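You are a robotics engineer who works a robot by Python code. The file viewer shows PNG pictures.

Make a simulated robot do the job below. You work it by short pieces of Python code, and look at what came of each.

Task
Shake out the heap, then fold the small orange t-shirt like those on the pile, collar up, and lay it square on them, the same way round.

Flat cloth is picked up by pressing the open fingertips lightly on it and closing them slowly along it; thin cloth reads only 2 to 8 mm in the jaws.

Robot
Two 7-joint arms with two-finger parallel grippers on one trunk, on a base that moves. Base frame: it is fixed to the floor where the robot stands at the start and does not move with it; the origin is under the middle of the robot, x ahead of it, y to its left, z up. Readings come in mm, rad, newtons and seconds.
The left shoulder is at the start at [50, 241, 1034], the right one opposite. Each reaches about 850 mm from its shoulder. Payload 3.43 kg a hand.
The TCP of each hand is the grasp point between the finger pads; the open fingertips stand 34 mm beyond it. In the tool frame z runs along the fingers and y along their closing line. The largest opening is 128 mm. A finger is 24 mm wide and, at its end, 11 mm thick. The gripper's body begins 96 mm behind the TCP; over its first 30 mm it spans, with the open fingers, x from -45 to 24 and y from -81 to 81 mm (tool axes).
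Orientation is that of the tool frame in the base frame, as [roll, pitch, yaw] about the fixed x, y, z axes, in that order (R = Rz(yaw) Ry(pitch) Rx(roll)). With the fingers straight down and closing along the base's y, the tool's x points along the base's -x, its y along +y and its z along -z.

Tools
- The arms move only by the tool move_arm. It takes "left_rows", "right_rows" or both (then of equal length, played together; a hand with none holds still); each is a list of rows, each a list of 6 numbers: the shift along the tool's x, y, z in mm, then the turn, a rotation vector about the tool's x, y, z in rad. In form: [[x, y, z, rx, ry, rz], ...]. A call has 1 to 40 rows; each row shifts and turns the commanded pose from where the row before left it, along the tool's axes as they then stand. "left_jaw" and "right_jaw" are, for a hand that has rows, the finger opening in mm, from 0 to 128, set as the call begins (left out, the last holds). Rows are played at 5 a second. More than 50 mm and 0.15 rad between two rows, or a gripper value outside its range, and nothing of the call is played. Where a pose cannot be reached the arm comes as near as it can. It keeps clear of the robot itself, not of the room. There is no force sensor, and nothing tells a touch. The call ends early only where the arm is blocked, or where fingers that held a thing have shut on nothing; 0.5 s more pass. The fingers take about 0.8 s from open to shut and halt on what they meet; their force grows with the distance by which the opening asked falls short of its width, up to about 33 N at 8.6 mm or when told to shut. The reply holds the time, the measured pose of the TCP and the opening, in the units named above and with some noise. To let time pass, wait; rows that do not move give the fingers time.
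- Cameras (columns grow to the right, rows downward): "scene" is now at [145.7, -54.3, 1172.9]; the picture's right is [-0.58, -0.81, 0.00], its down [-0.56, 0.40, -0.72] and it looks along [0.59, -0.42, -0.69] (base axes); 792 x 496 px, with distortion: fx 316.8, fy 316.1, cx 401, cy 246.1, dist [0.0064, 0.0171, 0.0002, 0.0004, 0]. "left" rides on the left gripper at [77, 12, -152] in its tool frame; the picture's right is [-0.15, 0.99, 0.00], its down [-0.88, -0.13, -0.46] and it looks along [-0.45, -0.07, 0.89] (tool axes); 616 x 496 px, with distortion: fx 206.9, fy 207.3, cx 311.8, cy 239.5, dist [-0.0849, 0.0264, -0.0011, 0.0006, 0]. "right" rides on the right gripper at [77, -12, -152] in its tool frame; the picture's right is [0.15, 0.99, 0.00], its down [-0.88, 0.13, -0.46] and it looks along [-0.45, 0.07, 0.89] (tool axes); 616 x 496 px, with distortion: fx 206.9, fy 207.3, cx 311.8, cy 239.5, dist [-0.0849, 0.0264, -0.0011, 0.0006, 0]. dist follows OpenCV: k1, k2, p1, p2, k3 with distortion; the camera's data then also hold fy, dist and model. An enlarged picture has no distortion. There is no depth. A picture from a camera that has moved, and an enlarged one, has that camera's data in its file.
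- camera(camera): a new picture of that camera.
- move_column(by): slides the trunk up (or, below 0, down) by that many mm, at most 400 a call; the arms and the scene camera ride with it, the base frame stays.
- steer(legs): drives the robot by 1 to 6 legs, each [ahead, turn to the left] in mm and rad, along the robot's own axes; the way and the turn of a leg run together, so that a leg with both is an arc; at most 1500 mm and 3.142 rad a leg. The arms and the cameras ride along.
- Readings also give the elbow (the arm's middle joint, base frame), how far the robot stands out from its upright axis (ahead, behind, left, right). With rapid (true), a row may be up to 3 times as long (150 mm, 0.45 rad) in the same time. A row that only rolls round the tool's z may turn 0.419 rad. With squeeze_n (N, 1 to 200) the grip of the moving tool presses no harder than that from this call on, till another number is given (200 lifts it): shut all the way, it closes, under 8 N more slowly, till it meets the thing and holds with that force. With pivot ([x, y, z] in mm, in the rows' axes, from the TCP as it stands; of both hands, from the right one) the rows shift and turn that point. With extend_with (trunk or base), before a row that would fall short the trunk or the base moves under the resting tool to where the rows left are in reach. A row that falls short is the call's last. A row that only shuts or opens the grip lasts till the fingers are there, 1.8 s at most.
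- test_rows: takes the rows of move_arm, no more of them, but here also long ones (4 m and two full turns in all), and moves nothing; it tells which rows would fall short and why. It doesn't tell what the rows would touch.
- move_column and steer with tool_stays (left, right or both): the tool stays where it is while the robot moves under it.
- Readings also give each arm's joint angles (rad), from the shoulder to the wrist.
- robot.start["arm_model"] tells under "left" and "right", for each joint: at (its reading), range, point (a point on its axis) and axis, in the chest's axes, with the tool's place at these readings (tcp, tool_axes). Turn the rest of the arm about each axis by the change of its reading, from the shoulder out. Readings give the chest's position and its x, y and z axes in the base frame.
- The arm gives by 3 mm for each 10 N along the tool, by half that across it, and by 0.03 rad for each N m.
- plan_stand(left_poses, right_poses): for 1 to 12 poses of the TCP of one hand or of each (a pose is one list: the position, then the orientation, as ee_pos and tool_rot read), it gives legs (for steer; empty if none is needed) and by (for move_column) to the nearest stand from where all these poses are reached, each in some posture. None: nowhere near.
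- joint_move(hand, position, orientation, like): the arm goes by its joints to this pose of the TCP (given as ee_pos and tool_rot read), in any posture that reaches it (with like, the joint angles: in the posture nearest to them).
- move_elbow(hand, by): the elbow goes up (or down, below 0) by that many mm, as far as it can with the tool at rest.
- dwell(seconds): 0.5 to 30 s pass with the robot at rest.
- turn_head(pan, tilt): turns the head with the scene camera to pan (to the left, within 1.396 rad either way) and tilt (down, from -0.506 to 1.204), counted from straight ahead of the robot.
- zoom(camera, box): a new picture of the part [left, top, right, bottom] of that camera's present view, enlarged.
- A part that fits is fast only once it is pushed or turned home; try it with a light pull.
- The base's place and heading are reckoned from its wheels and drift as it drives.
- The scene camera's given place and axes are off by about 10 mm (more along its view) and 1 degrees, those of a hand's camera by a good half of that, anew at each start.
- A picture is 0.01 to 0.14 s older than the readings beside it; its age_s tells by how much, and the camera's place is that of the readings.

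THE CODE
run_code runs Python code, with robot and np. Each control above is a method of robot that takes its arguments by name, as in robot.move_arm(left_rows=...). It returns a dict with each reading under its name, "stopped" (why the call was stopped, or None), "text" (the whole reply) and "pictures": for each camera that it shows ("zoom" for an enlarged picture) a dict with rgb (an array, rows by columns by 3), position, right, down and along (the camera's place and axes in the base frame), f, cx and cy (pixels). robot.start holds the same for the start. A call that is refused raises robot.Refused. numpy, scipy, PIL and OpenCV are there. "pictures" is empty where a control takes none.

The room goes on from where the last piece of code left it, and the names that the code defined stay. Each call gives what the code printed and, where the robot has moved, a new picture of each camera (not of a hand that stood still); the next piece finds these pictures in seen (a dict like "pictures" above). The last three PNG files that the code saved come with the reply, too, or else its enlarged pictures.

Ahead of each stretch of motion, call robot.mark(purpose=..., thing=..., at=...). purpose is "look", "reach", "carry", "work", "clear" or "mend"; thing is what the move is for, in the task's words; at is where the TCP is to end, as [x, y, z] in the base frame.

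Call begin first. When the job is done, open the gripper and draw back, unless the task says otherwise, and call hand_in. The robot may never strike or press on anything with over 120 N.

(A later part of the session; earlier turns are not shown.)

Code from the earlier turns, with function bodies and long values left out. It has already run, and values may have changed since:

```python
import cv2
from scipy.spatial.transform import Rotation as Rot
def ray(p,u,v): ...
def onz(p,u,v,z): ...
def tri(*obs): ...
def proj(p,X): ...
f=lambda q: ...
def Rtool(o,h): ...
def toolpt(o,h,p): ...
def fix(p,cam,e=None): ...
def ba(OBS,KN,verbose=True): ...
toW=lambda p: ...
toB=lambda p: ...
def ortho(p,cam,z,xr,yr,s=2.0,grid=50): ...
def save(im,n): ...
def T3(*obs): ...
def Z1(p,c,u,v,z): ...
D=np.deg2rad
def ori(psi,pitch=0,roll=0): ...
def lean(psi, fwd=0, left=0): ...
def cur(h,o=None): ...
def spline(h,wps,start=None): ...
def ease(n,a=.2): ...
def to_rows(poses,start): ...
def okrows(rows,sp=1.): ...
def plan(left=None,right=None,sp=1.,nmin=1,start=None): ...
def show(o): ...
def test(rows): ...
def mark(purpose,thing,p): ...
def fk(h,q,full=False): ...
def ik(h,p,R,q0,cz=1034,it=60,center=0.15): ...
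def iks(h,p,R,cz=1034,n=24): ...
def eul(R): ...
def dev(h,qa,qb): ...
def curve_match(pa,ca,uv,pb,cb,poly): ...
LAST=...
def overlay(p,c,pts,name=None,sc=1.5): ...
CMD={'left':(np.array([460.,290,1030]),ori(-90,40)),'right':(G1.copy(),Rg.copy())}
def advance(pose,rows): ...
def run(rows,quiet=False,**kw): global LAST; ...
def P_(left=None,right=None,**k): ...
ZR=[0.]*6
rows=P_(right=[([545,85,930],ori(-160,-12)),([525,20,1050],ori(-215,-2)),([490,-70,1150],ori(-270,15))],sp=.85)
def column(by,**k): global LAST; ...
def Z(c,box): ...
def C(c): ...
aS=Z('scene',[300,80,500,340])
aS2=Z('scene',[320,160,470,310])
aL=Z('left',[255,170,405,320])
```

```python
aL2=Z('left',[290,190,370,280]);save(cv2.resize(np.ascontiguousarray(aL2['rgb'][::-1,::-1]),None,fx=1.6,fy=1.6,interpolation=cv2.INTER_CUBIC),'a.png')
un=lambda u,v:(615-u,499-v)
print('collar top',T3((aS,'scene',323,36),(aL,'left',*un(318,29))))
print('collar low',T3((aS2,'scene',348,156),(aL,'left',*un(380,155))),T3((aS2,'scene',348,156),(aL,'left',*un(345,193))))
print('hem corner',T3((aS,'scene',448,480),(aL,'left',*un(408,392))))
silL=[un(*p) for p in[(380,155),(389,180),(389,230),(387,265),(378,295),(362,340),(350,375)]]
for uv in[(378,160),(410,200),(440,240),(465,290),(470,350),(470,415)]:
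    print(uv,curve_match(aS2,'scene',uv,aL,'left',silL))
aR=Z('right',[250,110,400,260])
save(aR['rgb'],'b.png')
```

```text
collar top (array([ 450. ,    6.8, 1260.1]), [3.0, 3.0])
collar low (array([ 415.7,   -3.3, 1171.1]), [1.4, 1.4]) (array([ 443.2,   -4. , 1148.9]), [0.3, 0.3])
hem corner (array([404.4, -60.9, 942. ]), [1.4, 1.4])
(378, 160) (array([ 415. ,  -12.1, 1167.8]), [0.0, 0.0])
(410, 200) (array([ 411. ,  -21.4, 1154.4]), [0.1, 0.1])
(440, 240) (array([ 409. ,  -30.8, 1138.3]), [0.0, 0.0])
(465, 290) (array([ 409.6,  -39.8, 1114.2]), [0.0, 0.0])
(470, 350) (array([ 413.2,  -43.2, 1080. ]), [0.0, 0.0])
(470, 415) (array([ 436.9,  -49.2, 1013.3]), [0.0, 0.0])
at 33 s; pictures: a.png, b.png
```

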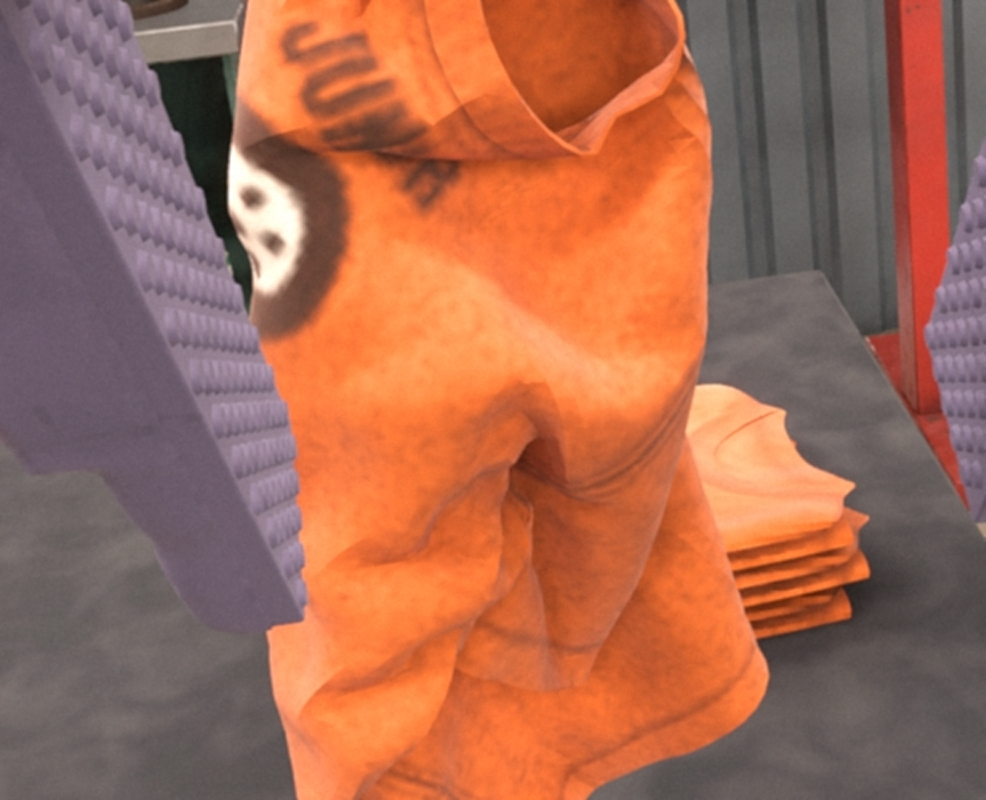

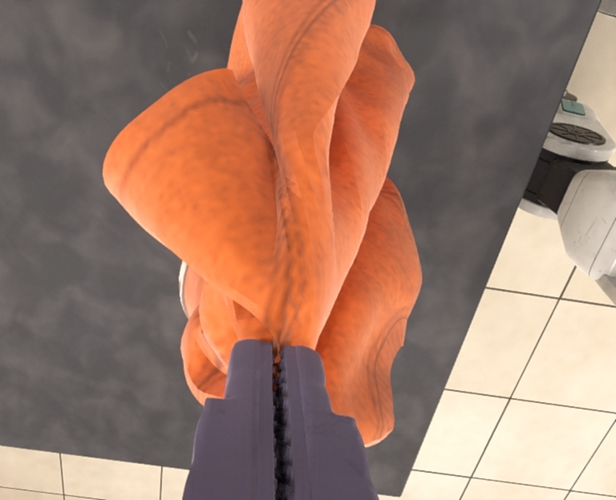

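```python
def enh(im,sc=1.3):
    g=im.astype(float);lo,hi=np.percentile(g[...,0][g[...,0]>g[...,2]*1.8],[2,99.5])
    a=np.clip((g[...,0]*.5+g[...,1])/1.0,0,None);m=g[...,0]>g[...,2]*1.8;lo,hi=np.percentile(a[m],[1,99.7])
    a=np.clip((cv2.GaussianBlur(a,(0,0),1.0)-lo)/(hi-lo),0,1)*255
    return cv2.resize(a.astype(np.uint8),None,fx=sc,fy=sc,interpolation=cv2.INTER_CUBIC)
bS=Z('scene',[345,185,445,300]);save(np.hstack([cv2.resize(bS['rgb'][:,150:650],None,fx=1.5,fy=1.5,interpolation=cv2.INTER_CUBIC),np.dstack([enh(bS['rgb'][:,150:650],1.5)]*3)]),'a.png')
bS2=Z('scene',[350,0,480,120]);save(bS2['rgb'],'b.png')
un2=lambda u,v:(615-u/1.6,499-v/1.6)
ringL=[un2(*p) for p in[(706,340),(700,370),(680,420),(630,470),(590,492),(545,480)]]
for uv in[(335,333),(360,341),(380,343),(400,338),(420,330),(455,310)]:
    print(uv,curve_match(aS2,'scene',uv,aL2,'left',ringL))
```

```text
(335, 333) (array([ 423. ,    5.3, 1085. ]), [0.0, 0.0])
(360, 341) (array([ 422.3,   -3.6, 1080.4]), [0.0, 0.0])
(380, 343) (array([ 419.6,  -10.8, 1081.3]), [0.0, 0.0])
(400, 338) (array([ 416.4,  -18. , 1086.3]), [0.0, 0.0])
(420, 330) (array([ 460.9,  -30.7, 1043.2]), [0.0, 0.0])
(455, 310) (array([ 467.4,  -45.5, 1041.3]), [4.1, 4.1])
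at 33 s; pictures: a.png, b.png
```

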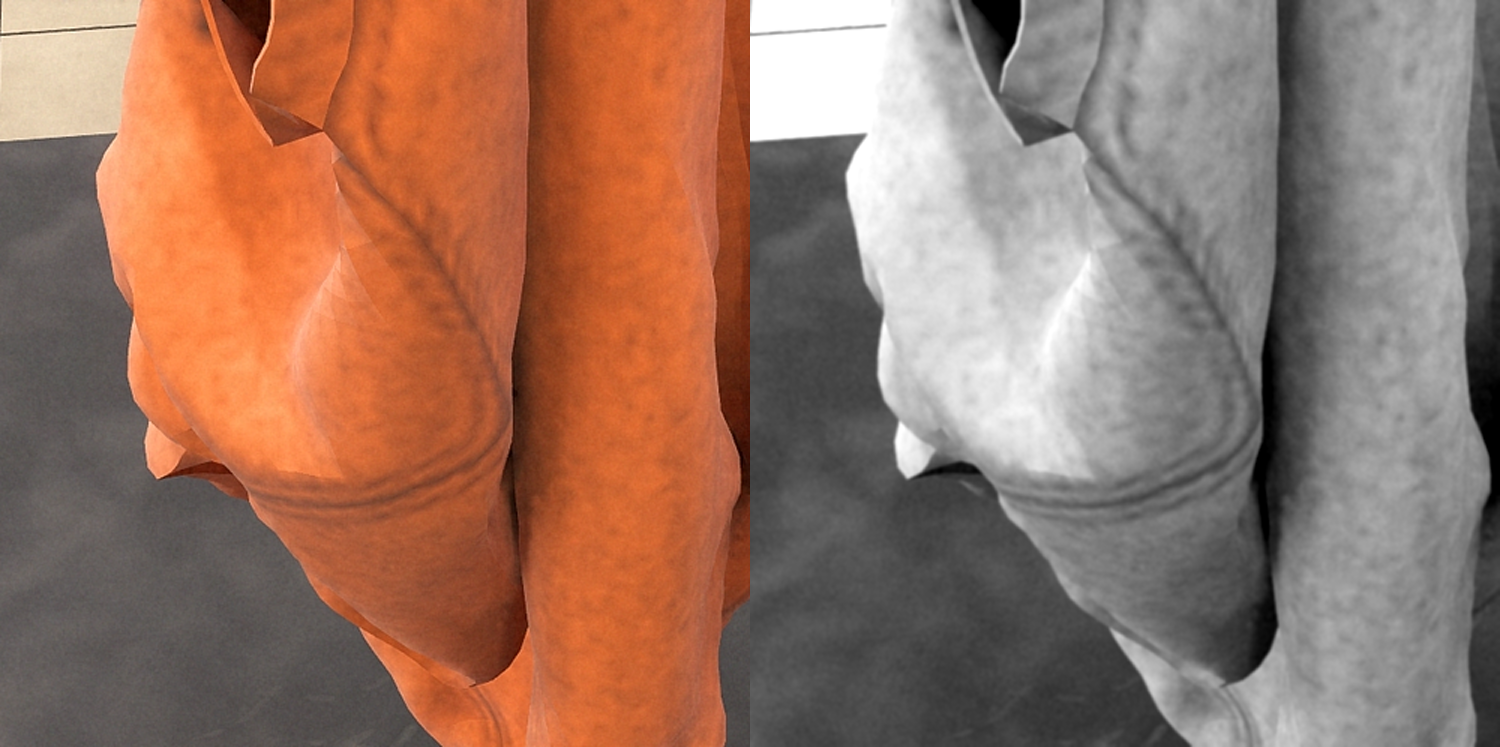

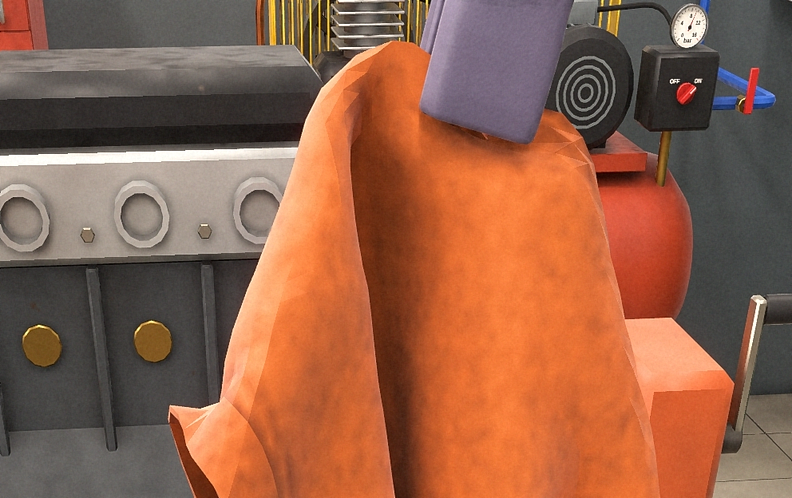

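```python
cz=LAST['chest position'][2]
qr=np.array(LAST['right_joint angles']);ql=np.array(LAST['left_joint angles'])
for p,R in [([600,-60,1340],lean(-305,25,10)),([620,-60,1340],lean(-310,30,15)),([620,-80,1340],lean(-315,30,20)),([600,-80,1340],lean(-315,20,25))]:
    q,e,m,el=ik('right',p,R,qr,cz);print(q.round(2),round(e),round(m,2),el.round())
for p,R in [([480,50,1140],ori(-30,75)),([560,5,1120],ori(-30,75))]:
    q,e,m,el=ik('left',p,R,ql,cz);print(q.round(2),round(e),round(m,2),el.round())
rows=P_(right=[([610,-70,1340],lean(-310,27,18))],left=[([450,190,1190],ori(-60,60)),([465,65,1150],ori(-32,75))],sp=.8)
test(rows)
```

```text
[ 2.31  0.14 -1.83  0.83 -1.08  1.51  2.87] 0 0.13 [ 283. -266. 1427.]
[ 2.31  0.21 -1.87  0.92 -1.06  1.34  2.97] 0 0.03 [ 282. -288. 1425.]
[ 2.35  0.3  -1.97  1.   -0.92  1.24  3.  ] 1 0.0 [ 270. -316. 1430.]
[ 2.31  0.28 -1.95  0.85 -0.76  1.4   2.93] 0 0.07 [ 278. -309. 1423.]
[ 1.15  0.83 -1.24  2.44  0.24 -1.12  1.18] 0 0.07 [ 257.  457. 1139.]
[ 1.1   0.6  -1.2   2.1   0.22 -1.    1.06] 0 0.41 [ 290.  402. 1110.]
10 rows: every row is in reach
at 33 s; pictures: scene
```

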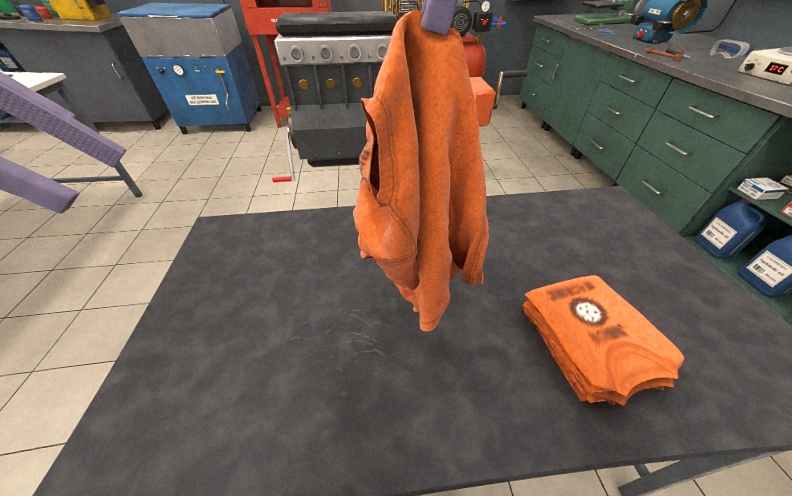

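```python
rows=P_(right=[([610,-70,1340],lean(-310,27,18))],left=[([452,195,1190],ori(-62,58)),([470,85,1150],ori(-38,75))],sp=.65)
mark('reach','second shoulder of the hanging t-shirt',[470,85,1150])
run(rows,left_jaw=46)
```

```text
left: p[ 469.4   84.9 1150.7] z[ 0.76 -0.6  -0.26] y[0.62 0.79 0.  ] gap 46.4 q[ 1.6   1.12 -1.66  2.46  0.32 -0.71  1.32] elb[ 203.  513. 1226.]
right: p[ 608.9  -69.6 1341.1] z[ 0.45  0.29 -0.84] y[-0.73  0.67 -0.16] gap 2.2 q[ 2.26  0.27 -1.74  0.94 -1.11  1.41  2.97] elb[ 285. -305. 1414.]
t 36.0 stopped None chest [-1.000e+00  1.000e+00  1.223e+03] ["left joints allow a turn about the tool's z of: [5.061, -3.316]", "right joints allow a turn about the tool's z of: [0.0, -5.934]"]
off {'left': array([-0.6, -0.1,  0.7]), 'right': array([-1.1,  0.4,  1.1])}
at 36 s; pictures: scene, right, left
```

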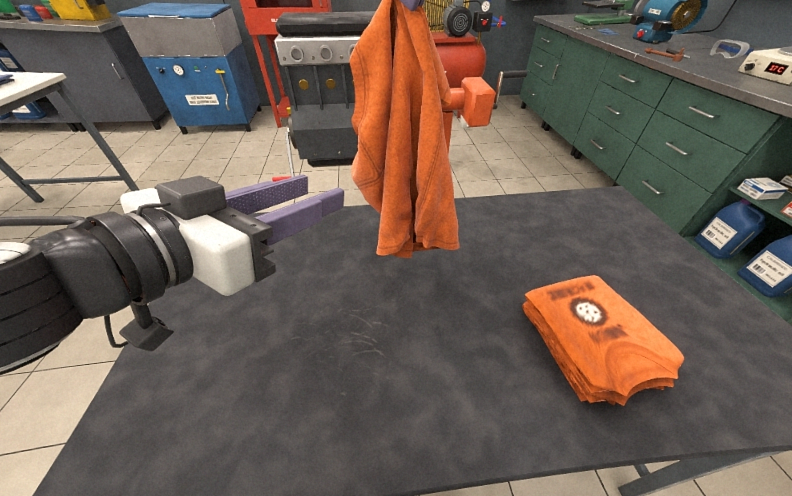

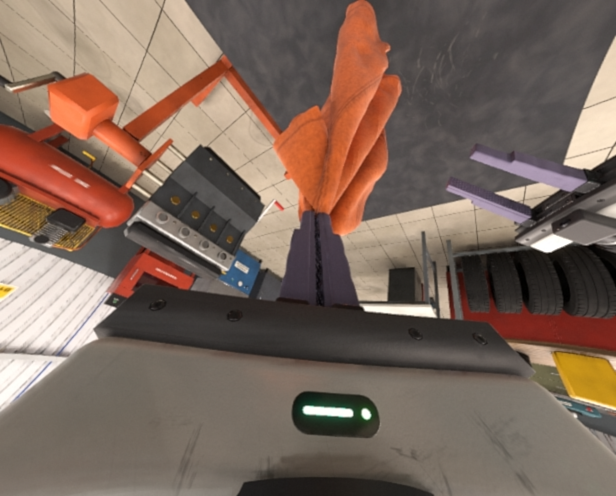

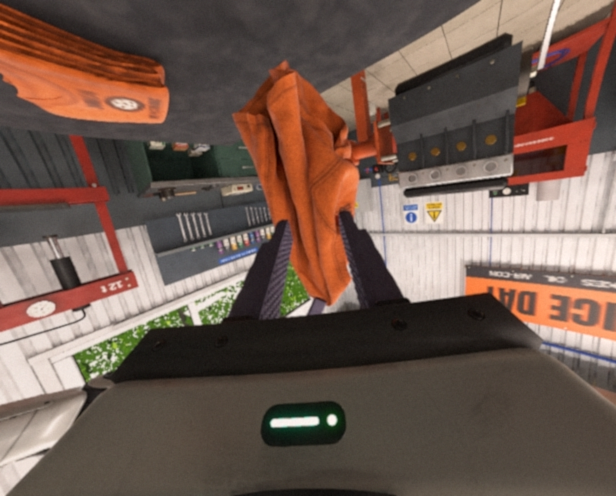

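```python
import time
time.sleep(2.0)
cS=Z('scene',[310,20,470,260]);cL=Z('left',[250,130,390,270]);cS2=Z('scene',[330,110,430,210])
save(cv2.resize(np.ascontiguousarray(cL['rgb'][::-1,::-1]),None,fx=1.6,fy=1.6,interpolation=cv2.INTER_CUBIC),'a.png');save(cS['rgb'],'b.png');save(cS2['rgb'],'c.png')
```

```text
at 39 s; pictures: a.png, b.png, c.png
```

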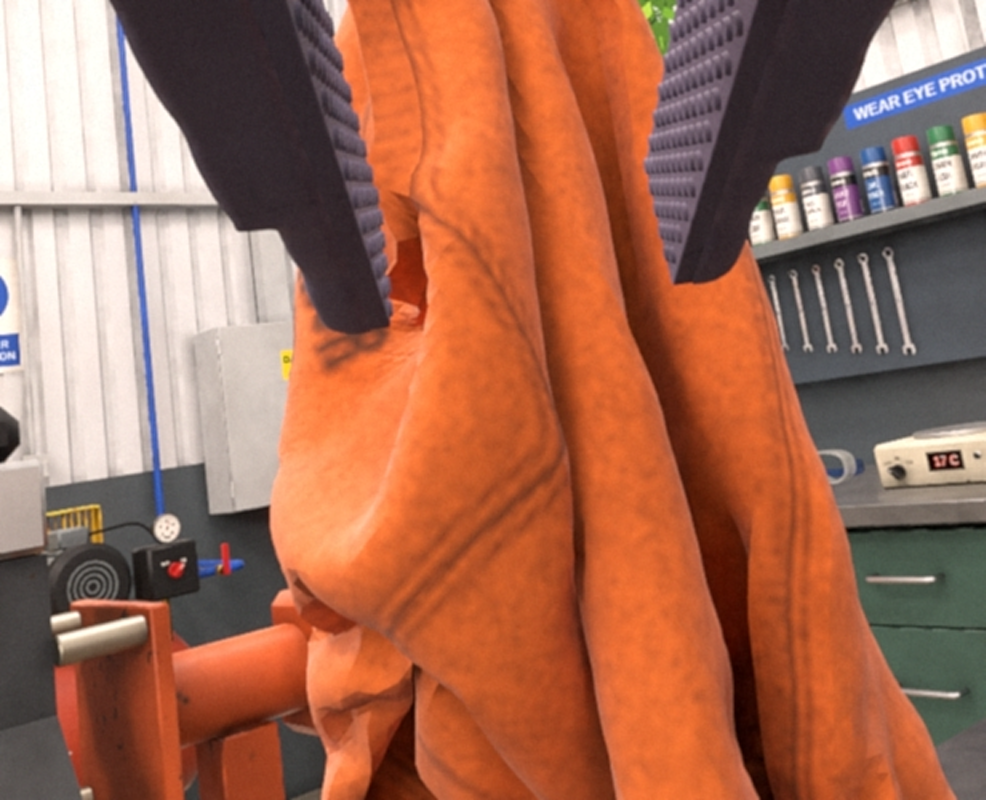

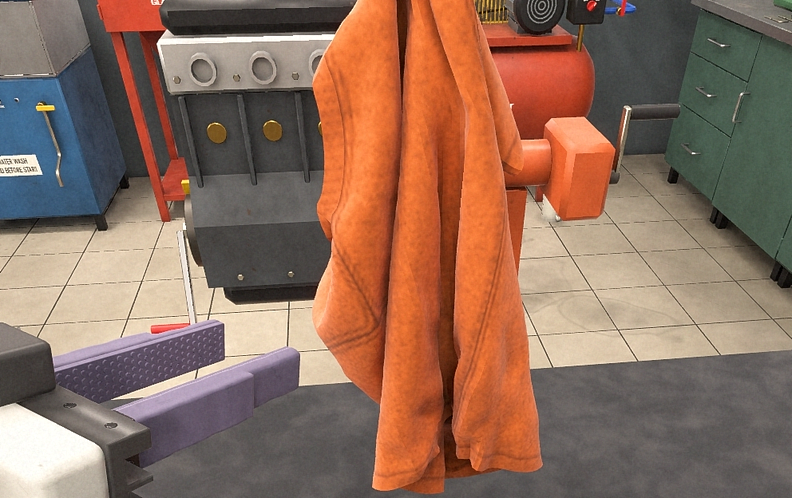

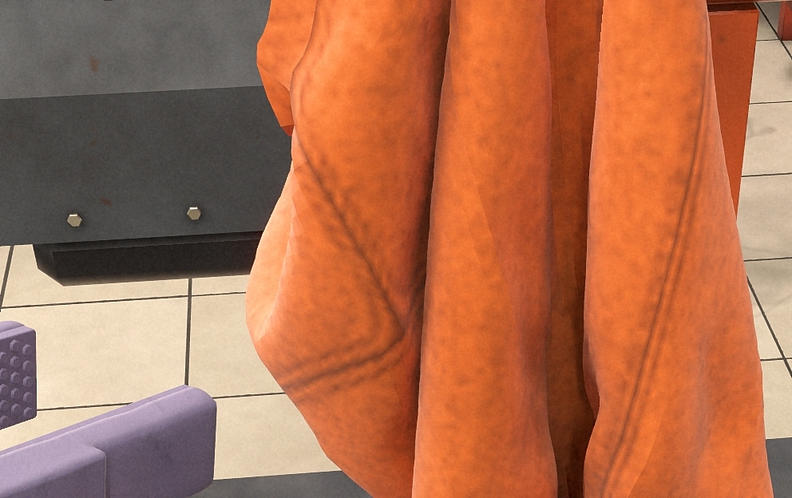

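```python
print('junction',T3((cS2,'scene',404,335),(cL,'left',*un2(563,460))))
print('collar end',T3((cS2,'scene',297,140),(cL,'left',*un2(413,198))))
seamL=[un2(*p) for p in[(413,198),(470,250),(520,320),(548,390),(563,460)]]
for uv in[(320,180),(350,230),(380,285)]: print('seam',curve_match(cS2,'scene',uv,cL,'left',seamL))
ringL=[un2(*p) for p in[(560,465),(500,510),(440,570),(390,625)]]
for uv in[(370,358),(335,372),(290,388)]: print('ring',curve_match(cS2,'scene',uv,cL,'left',ringL))
# middle fold: its left and right outlines
fl=[un2(*p) for p in[(525,200),(545,350),(570,480),(580,600),(600,780)]];fr=[un2(*p) for p in[(605,200),(630,330),(690,520),(725,680),(740,790)]]
for v,u1,u2 in[(200,431,550),(320,424,548),(440,416,551)]: print('fold',curve_match(cS2,'scene',(u1,v),cL,'left',fl),curve_match(cS2,'scene',(u2,v),cL,'left',fr))
s2=Z('scene',[330,110,430,210]);print(np.abs(s2['rgb'].astype(int)-cS2['rgb']).mean());save(s2['rgb'],'a.png')
r_=Z('right',[290,60,440,240]);save(r_['rgb'],'b.png')
```

```text
junction (array([ 582.6,  -14.6, 1101.3]), [1.3, 1.3])
collar end (array([ 585.5,   16. , 1169.3]), [4.2, 4.2])
seam (array([ 579.5,    7.9, 1156.6]), [0.2, 0.2])
seam (array([5.7670e+02, 5.0000e-01, 1.1421e+03]), [0.1, 0.1])
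seam (array([ 576.8,   -7.3, 1123.5]), [0.1, 0.1])
ring (array([ 583.5,   -2.9, 1094.8]), [0.0, 0.0])
ring (array([ 582.9,    8.3, 1090.9]), [0.0, 0.0])
ring (array([ 613.2,   23.8, 1066.7]), [0.0, 0.0])
fold (array([ 592.3,  -24.3, 1142.3]), [0.3, 0.3]) (array([ 594.3,  -60.6, 1138.6]), [0.1, 0.1])
fold (array([ 587.2,  -20.7, 1104.7]), [0.0, 0.0]) (array([ 586.7,  -59.4, 1102.2]), [0.1, 0.1])
fold (array([ 585.3,  -16.3, 1061.1]), [0.3, 0.3]) (array([ 581.3,  -60.4, 1060.6]), [0.2, 0.2])
2.762232431409138
at 39 s; pictures: a.png, b.png
```

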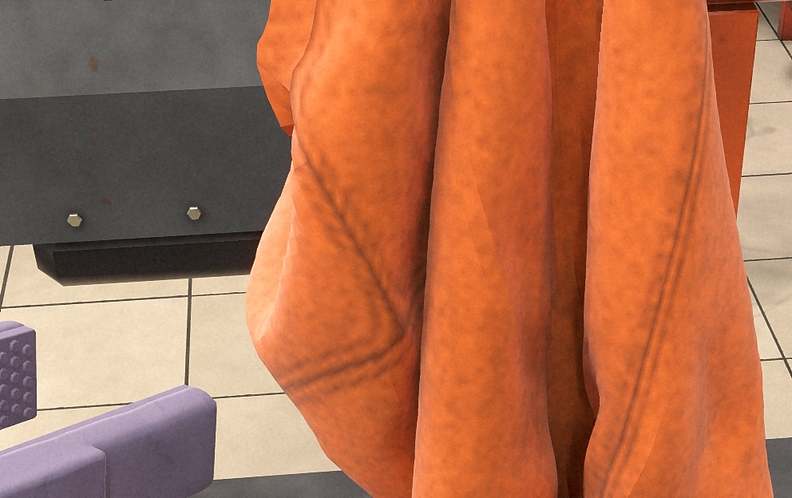

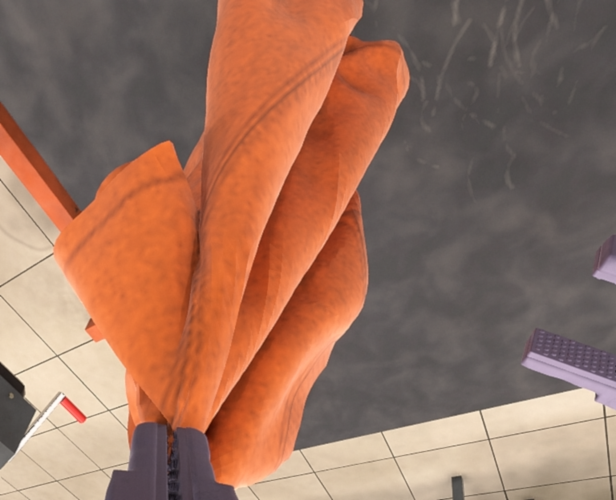

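```python
Rs=ori(-8,77)@Rot.from_rotvec([0,0,-D(6)]).as_matrix()
tipc=np.array([592,1.5,1120.])+Rs[:,2]*13
G2=tipc-34*Rs[:,2]
rows=P_(left=[(G2-58*Rs[:,2]+[0,8,0],ori(-16,77)@Rot.from_rotvec([0,0,-D(5)]).as_matrix()),(G2-34*Rs[:,2],Rs),(G2,Rs)],sp=.55)
test(rows)
mark('reach','second shoulder of the hanging t-shirt',G2)
run(rows,left_jaw=43)
cL=Z('left',[250,160,390,300]);save(cv2.resize(np.ascontiguousarray(cL['rgb'][::-1,::-1]),None,fx=1.3,fy=1.3,interpolation=cv2.INTER_CUBIC),'a.png')
r_=Z('right',[290,60,440,240]);save(r_['rgb'],'b.png')
```

```text
6 rows: every row is in reach
left: p[ 571.2    3.9 1125.4] z[ 0.97 -0.13 -0.22] y[ 0.11  0.99 -0.1 ] gap 43.4 q[ 1.44  0.37 -1.6   2.01  0.09 -1.5   1.68] elb[ 344.  336. 1185.]
right: p[ 608.7  -69.8 1340.9] z[ 0.45  0.29 -0.84] y[-0.73  0.67 -0.16] gap 2.2 q[ 2.26  0.27 -1.74  0.94 -1.11  1.41  2.97] elb[ 285. -305. 1413.]
t 40.5 stopped None chest [-1.000e+00  1.000e+00  1.223e+03] ["left joints allow a turn about the tool's z of: [5.76, -2.443]"]
off {'left': array([-0.5, -0.5,  0.7]), 'right': array([-1.3,  0.2,  0.9])}
at 42 s; pictures: scene, left, a.png, b.png
```

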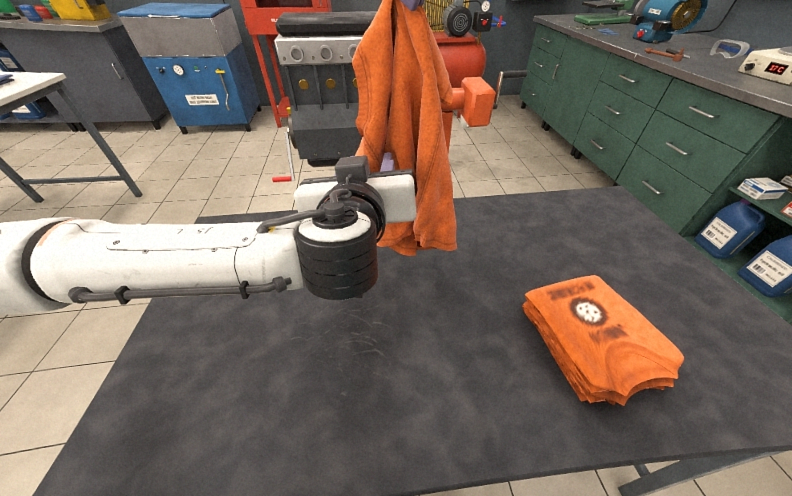

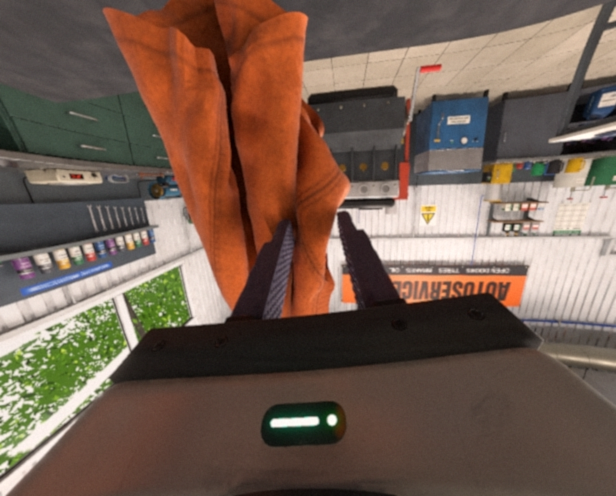

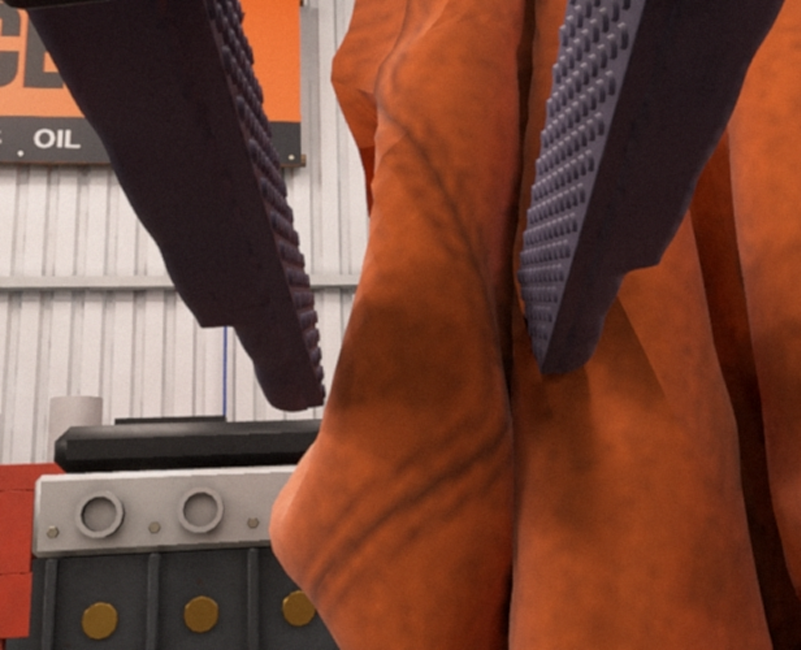

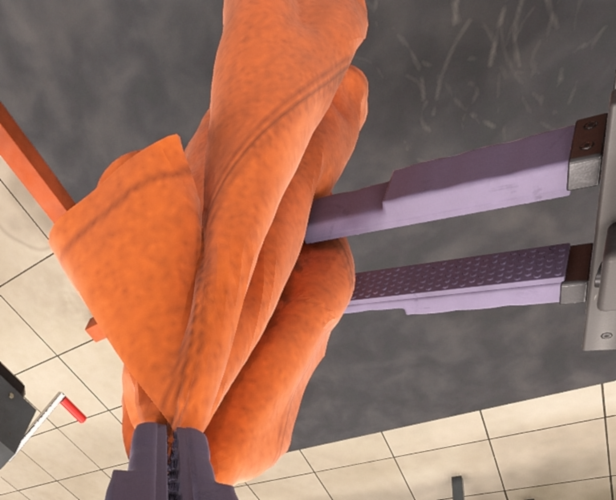

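```python
mark('reach','second shoulder of the hanging t-shirt',G2)
run({'left_rows':[[0,0,2,0,0,0]]*2+[ZR]*4},left_jaw=0,squeeze_n=30)
cL=Z('left',[250,160,390,300]);save(cv2.resize(np.ascontiguousarray(cL['rgb'][::-1,::-1]),None,fx=1.3,fy=1.3,interpolation=cv2.INTER_CUBIC),'a.png')
r_=Z('right',[290,60,440,240]);save(r_['rgb'],'b.png')
```

```text
left: p[ 575.5    3.8 1124.3] z[ 0.97 -0.13 -0.22] y[ 0.11  0.99 -0.1 ] gap 3.2 q[ 1.44  0.37 -1.6   1.99  0.09 -1.48  1.67] elb[ 344.  336. 1185.]
right: p[ 608.8  -69.9 1340.9] z[ 0.45  0.29 -0.84] y[-0.73  0.67 -0.16] gap 2.2 q[ 2.26  0.27 -1.74  0.94 -1.11  1.41  2.97] elb[ 285. -305. 1413.]
t 44.1 stopped None chest [-1.000e+00  1.000e+00  1.223e+03] ["left joints allow a turn about the tool's z of: [5.76, -2.443]"]
off {'left': array([-0.1, -0. ,  0.5]), 'right': array([-1.2,  0.1,  0.9])}
at 45 s; pictures: scene, left, a.png, b.png
```

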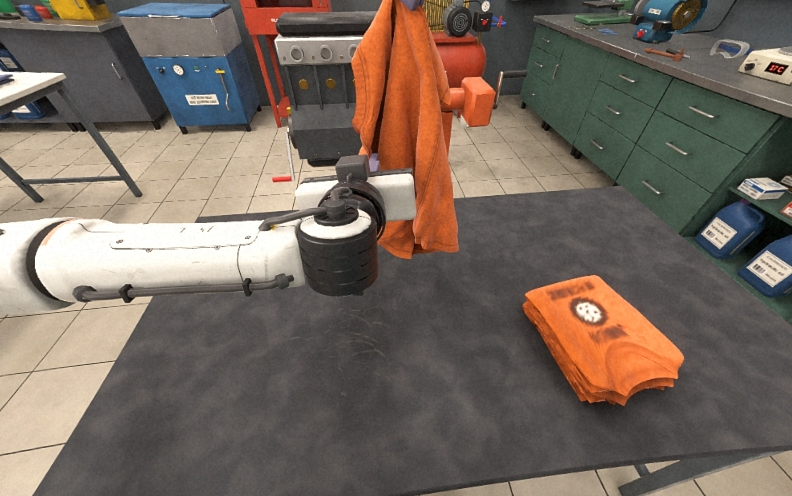

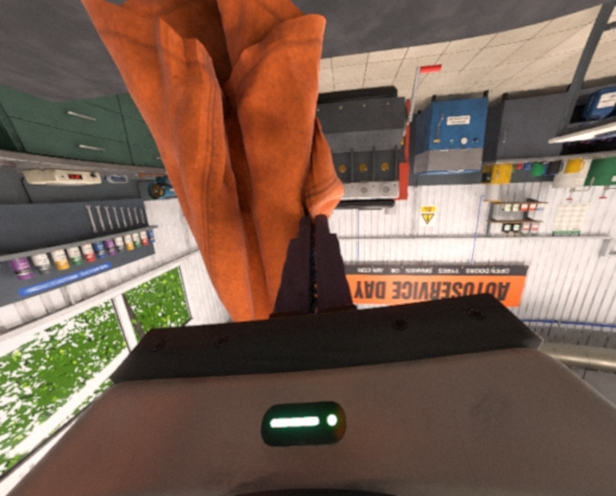

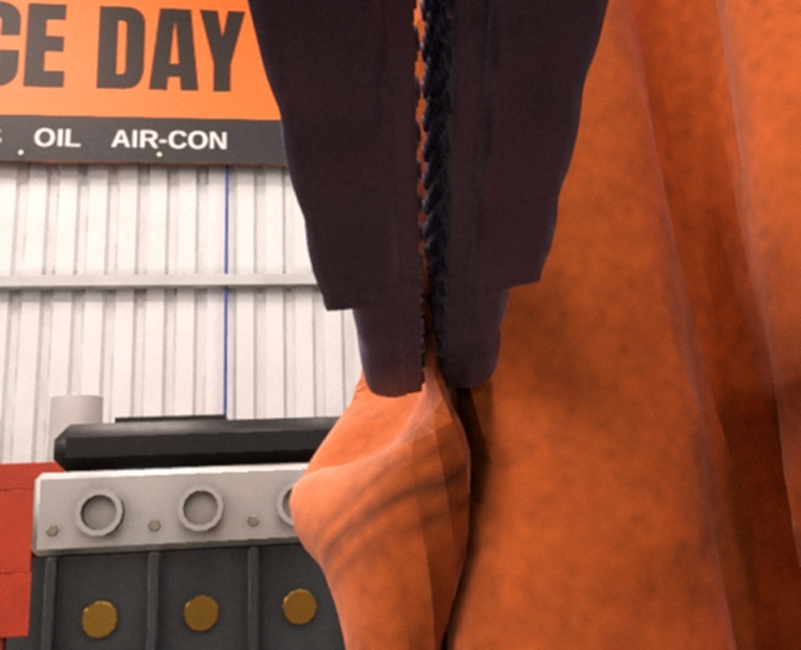

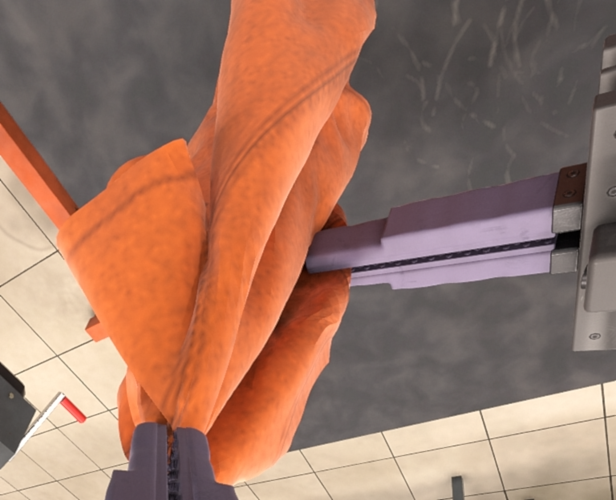

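```python
def tw(tip,R): return (np.array(tip,float)-34*R[:,2],R)
def tipof(h): return CMD[h][0]+34*CMD[h][1][:,2]
def tipdist(rows):
    a,b=CMD['left'],CMD['right'];d=[]
    for ra,rb in zip(rows['left_rows'],rows['right_rows']):
        a=advance(a,[ra]);b=advance(b,[rb]);d.append(np.linalg.norm(a[0]+30*a[1][:,2]-b[0]-30*b[1][:,2]))
    return np.round(d)
print(tipof('left'),tipof('right'))
rows=P_(left=[tw([560,70,1180],ori(-50,60)),tw([500,110,1290],lean(-90,8,-22))],right=[tw([565,-85,1300],lean(-290,17,20)),tw([500,-110,1290],lean(-270,8,22))],sp=.8)
print(tipdist(rows));test(rows)
```

```text
[ 6.08403089e+02 -8.05303758e-01  1.11617583e+03] [ 625.17920711  -59.8805286  1311.3087475 ]
[207. 205. 203. 202. 201. 201. 200. 200. 201. 204. 208. 213. 218. 221.
 223.]
15 rows: every row is in reach
at 45 s; pictures: scene
```

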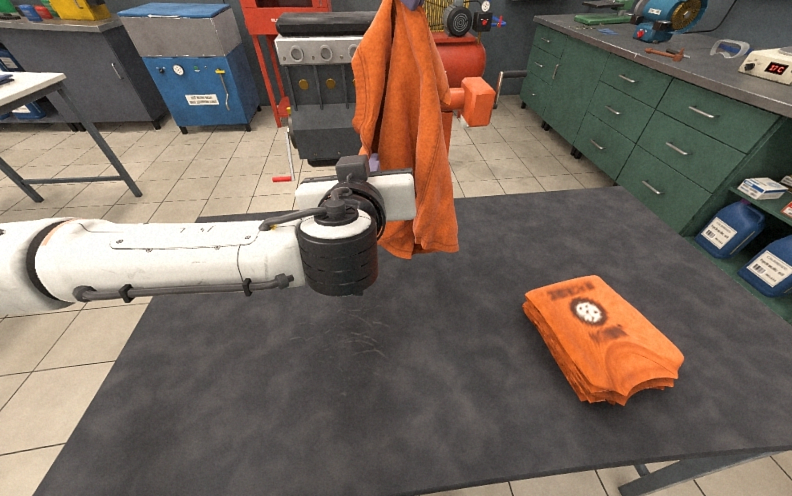

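```python
mark('work','spread the t-shirt by both shoulders',[495,122,1321])
run(rows,squeeze_n=200)
```

```text
left: p[ 495.3  122.5 1322.2] z[ 0.13 -0.37 -0.92] y[0.99 0.03 0.13] gap 2.5 q[ 2.19  0.55 -1.52  1.23  2.15 -1.7  -0.7 ] elb[ 273.  386. 1385.]
right: p[ 493.5 -122.1 1321.7] z[ 0.14  0.37 -0.92] y[-0.99  0.03 -0.14] gap 2.2 q[ 2.24  0.55 -1.59  1.24 -0.94  1.67  2.42] elb[ 265. -385. 1393.]
t 48.7 stopped None chest [-1.000e+00  1.000e+00  1.224e+03] ["left joints allow a turn about the tool's z of: [2.269, -4.014]", "right joints allow a turn about the tool's z of: [0.698, -5.411]"]
off {'left': array([-0.1, -0.2,  1. ]), 'right': array([-1.8,  0.6,  0.5])}
at 49 s; pictures: scene, right, left
```

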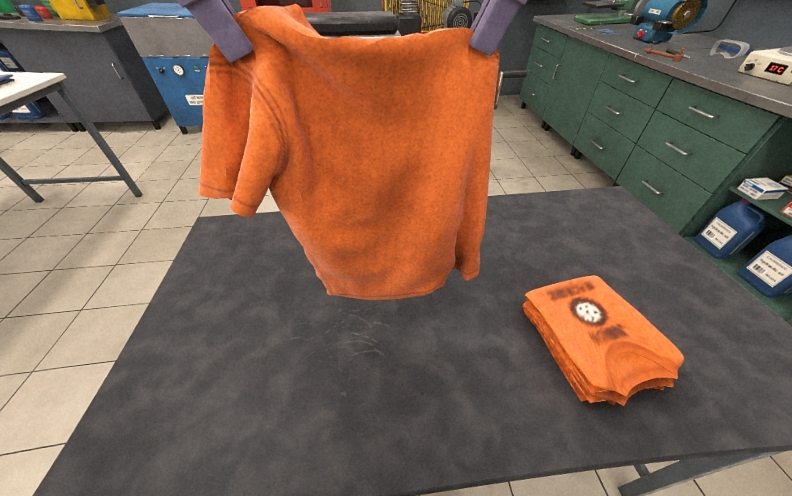

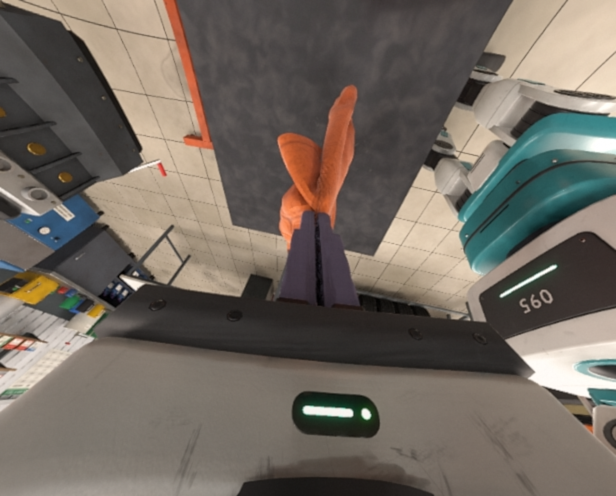

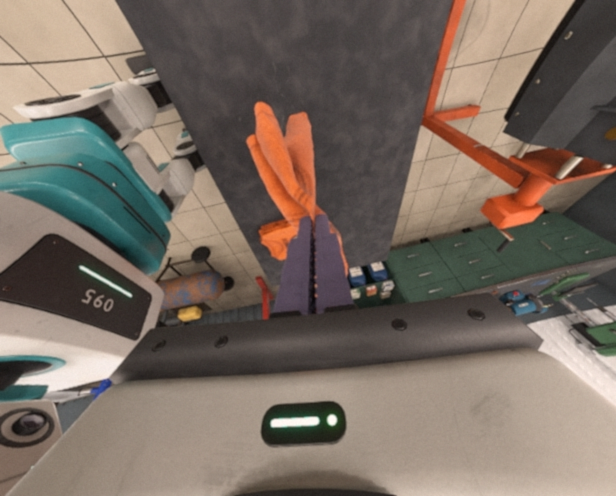

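```python
time.sleep(1)
d1=Z('scene',[170,0,370,130]);d2=Z('scene',[350,0,550,130]);d3=Z('scene',[170,0,560,320])
```

```text
at 50 s; pictures: 078_zoom.png, 079_zoom.png, 080_zoom.png
```

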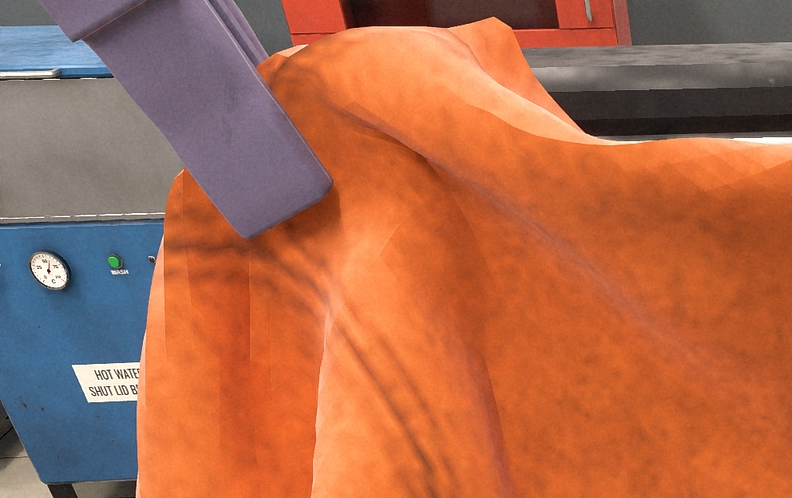

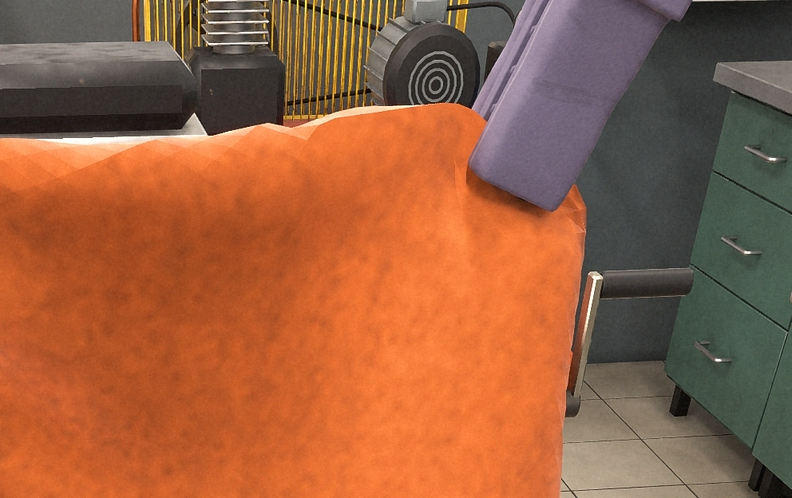

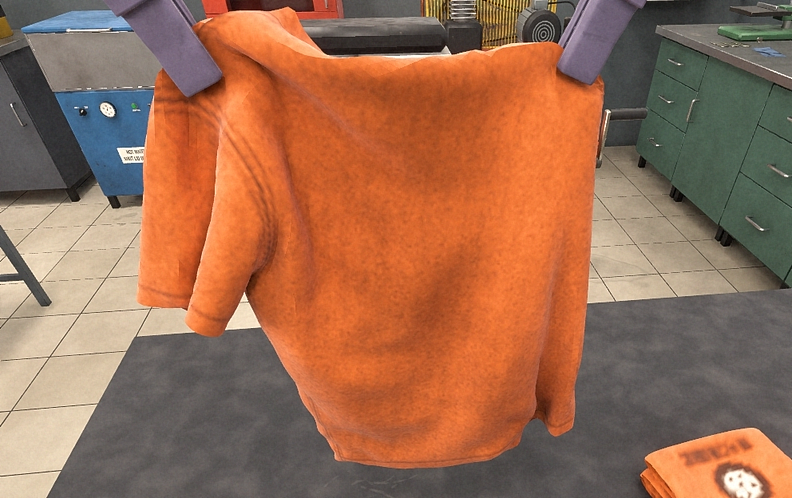

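```python
e1=Z('right',[245,75,395,260]);e2=Z('left',[225,90,375,280]);e3=Z('right',[265,160,365,260])
for i,e in enumerate((e1,e2,e3)): save(cv2.resize(e['rgb'],None,fx=1.5,fy=1.5,interpolation=cv2.INTER_CUBIC),'abc'[i]+'.png')
```

```text
at 50 s; pictures: a.png, b.png, c.png
```

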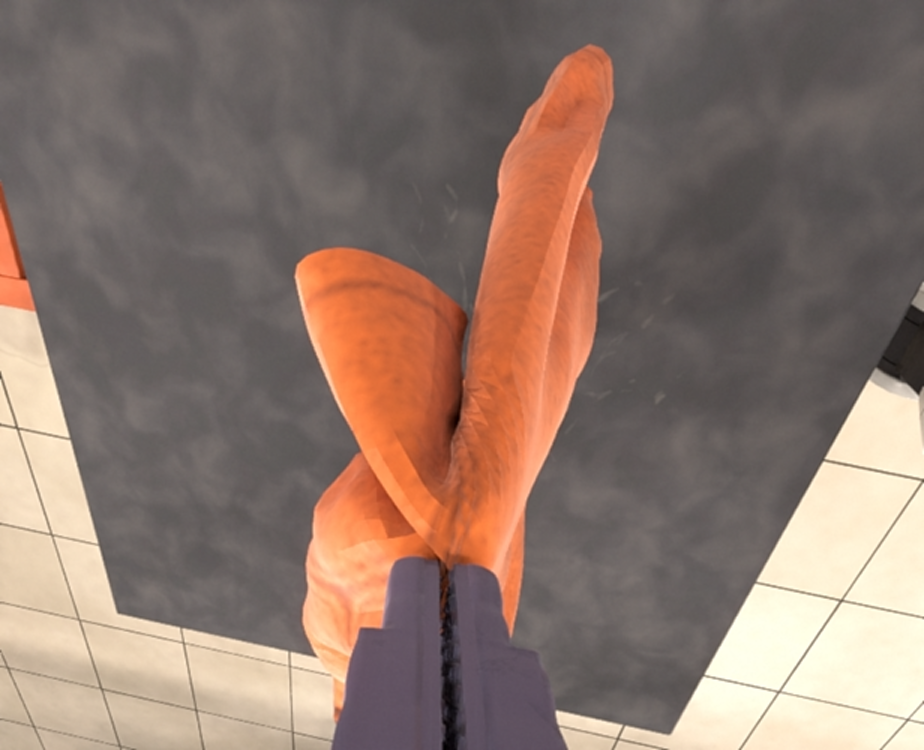

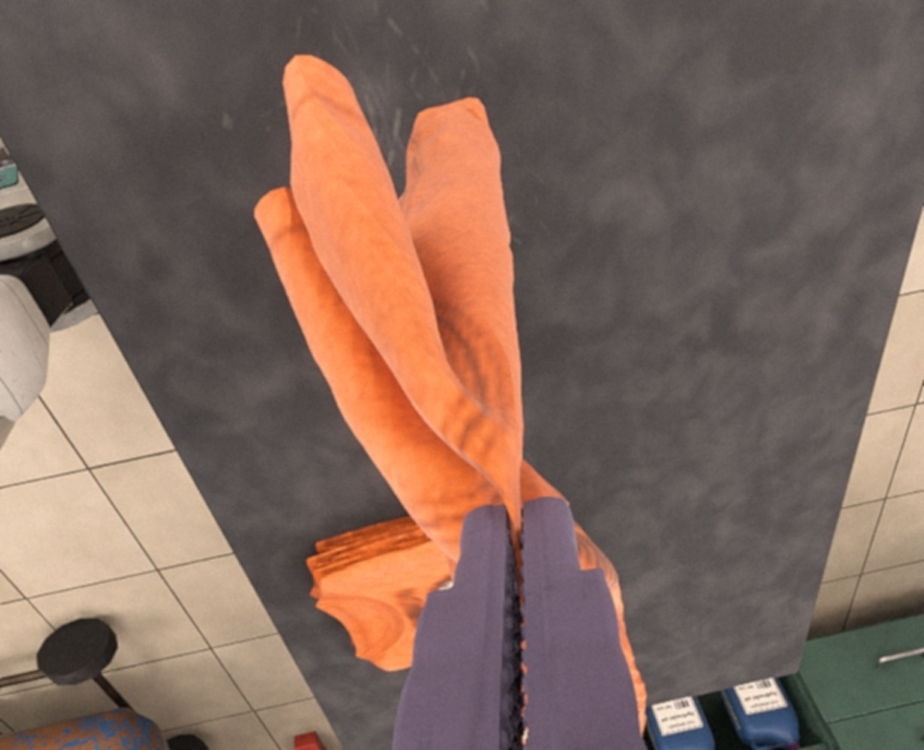

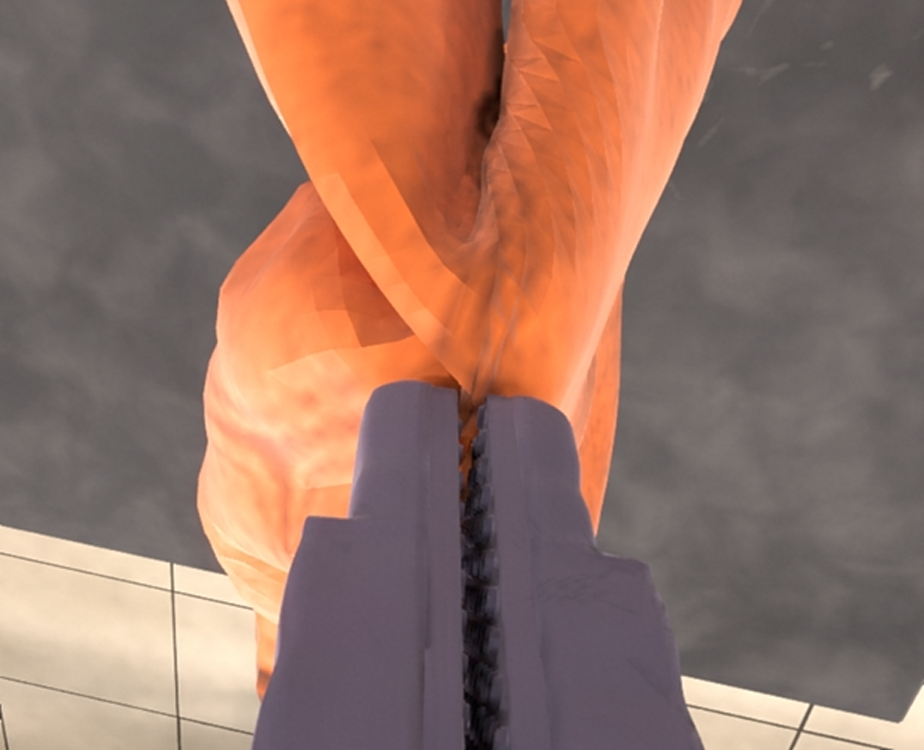

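```python
RL=lean(-90,8,-18);RR=lean(-280,8,18)
rows=P_(left=[tw([500,120,1320],RL)],right=[tw([500,-120,1320],RR)],sp=.5,nmin=4)
test(rows)
def shift_rows(R,ds): return [[float(x) for x in np.r_[R.T@np.array(d,float),0,0,0]] for d in ds]
ds=[[25,0,-85],[0,0,0],[-25,0,85],[0,0,0]]*2+[[25,0,-85],[0,0,0],[-15,0,45],[-10,0,10]]
rows2={'left_rows':rows['left_rows']+shift_rows(RL,ds),'right_rows':rows['right_rows']+shift_rows(RR,ds)}
mark('work','shake out the t-shirt',[495,130,1322])
run(rows2,rapid=True)
time.sleep(2)
d3=Z('scene',[150,0,580,330])
```

```text
4 rows: every row is in reach
left: p[ 494.9  130.1 1323.1] z[ 0.14 -0.31 -0.94] y[0.99 0.02 0.14] gap 2.5 q[ 2.21  0.52 -1.53  1.21  2.12 -1.76 -0.71] elb[ 274.  378. 1391.]
right: p[ 493.4 -129.6 1323. ] z[ 0.14  0.3  -0.94] y[-0.98  0.19 -0.09] gap 2.2 q[ 2.27  0.52 -1.63  1.22 -0.96  1.71  2.57] elb[ 263. -377. 1402.]
t 53.4 stopped None chest [-1.000e+00  1.000e+00  1.224e+03] ["left joints allow a turn about the tool's z of: [2.269, -4.014]", "right joints allow a turn about the tool's z of: [0.524, -5.585]"]
off {'left': array([-0.4, -0.4,  1.1]), 'right': array([-1.9,  0.9,  1. ])}
at 56 s; pictures: scene, right, left, 086_zoom.png
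```

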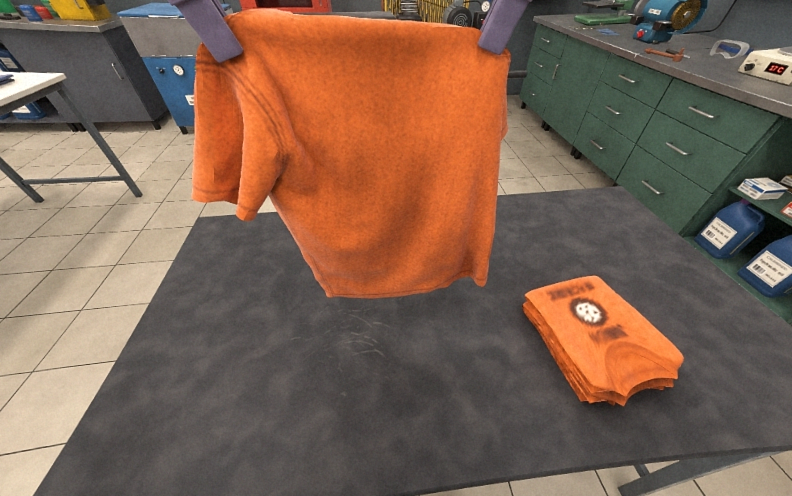

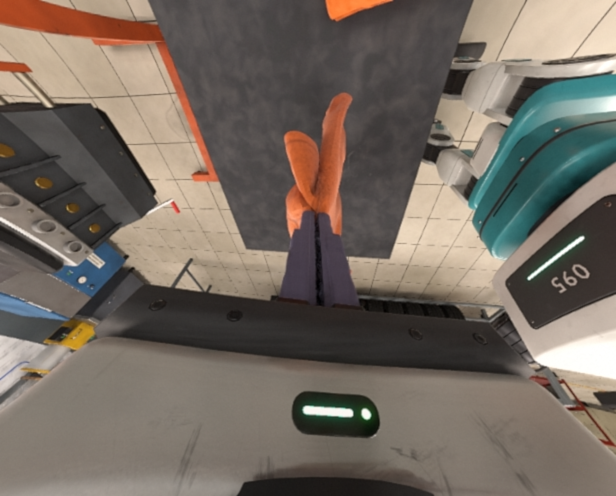

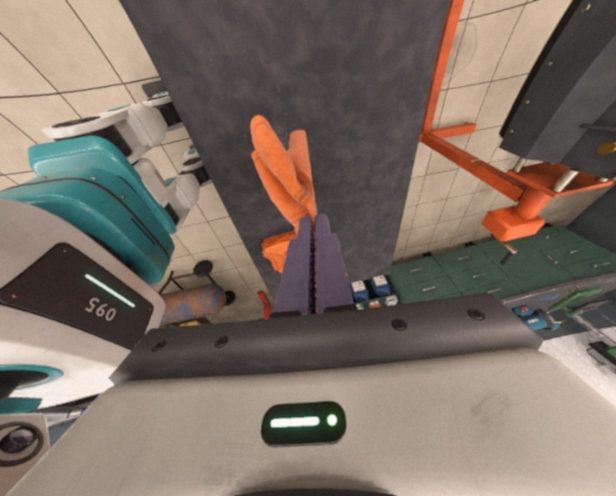

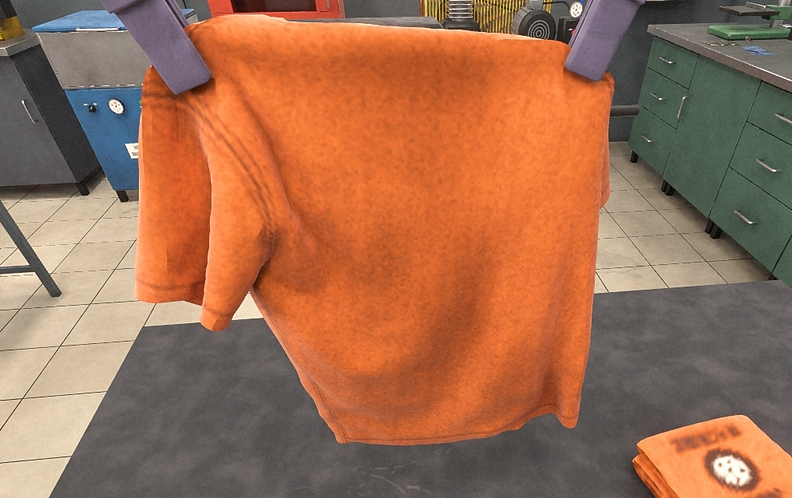

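```python
e1=Z('right',[265,75,385,215]);e2=Z('left',[225,90,375,280]);d4=Z('scene',[300,210,510,320])
save(e1['rgb'],'a.png');save(e2['rgb'],'b.png');save(d4['rgb'],'c.png')
```

```text
at 56 s; pictures: a.png, b.png, c.png
```

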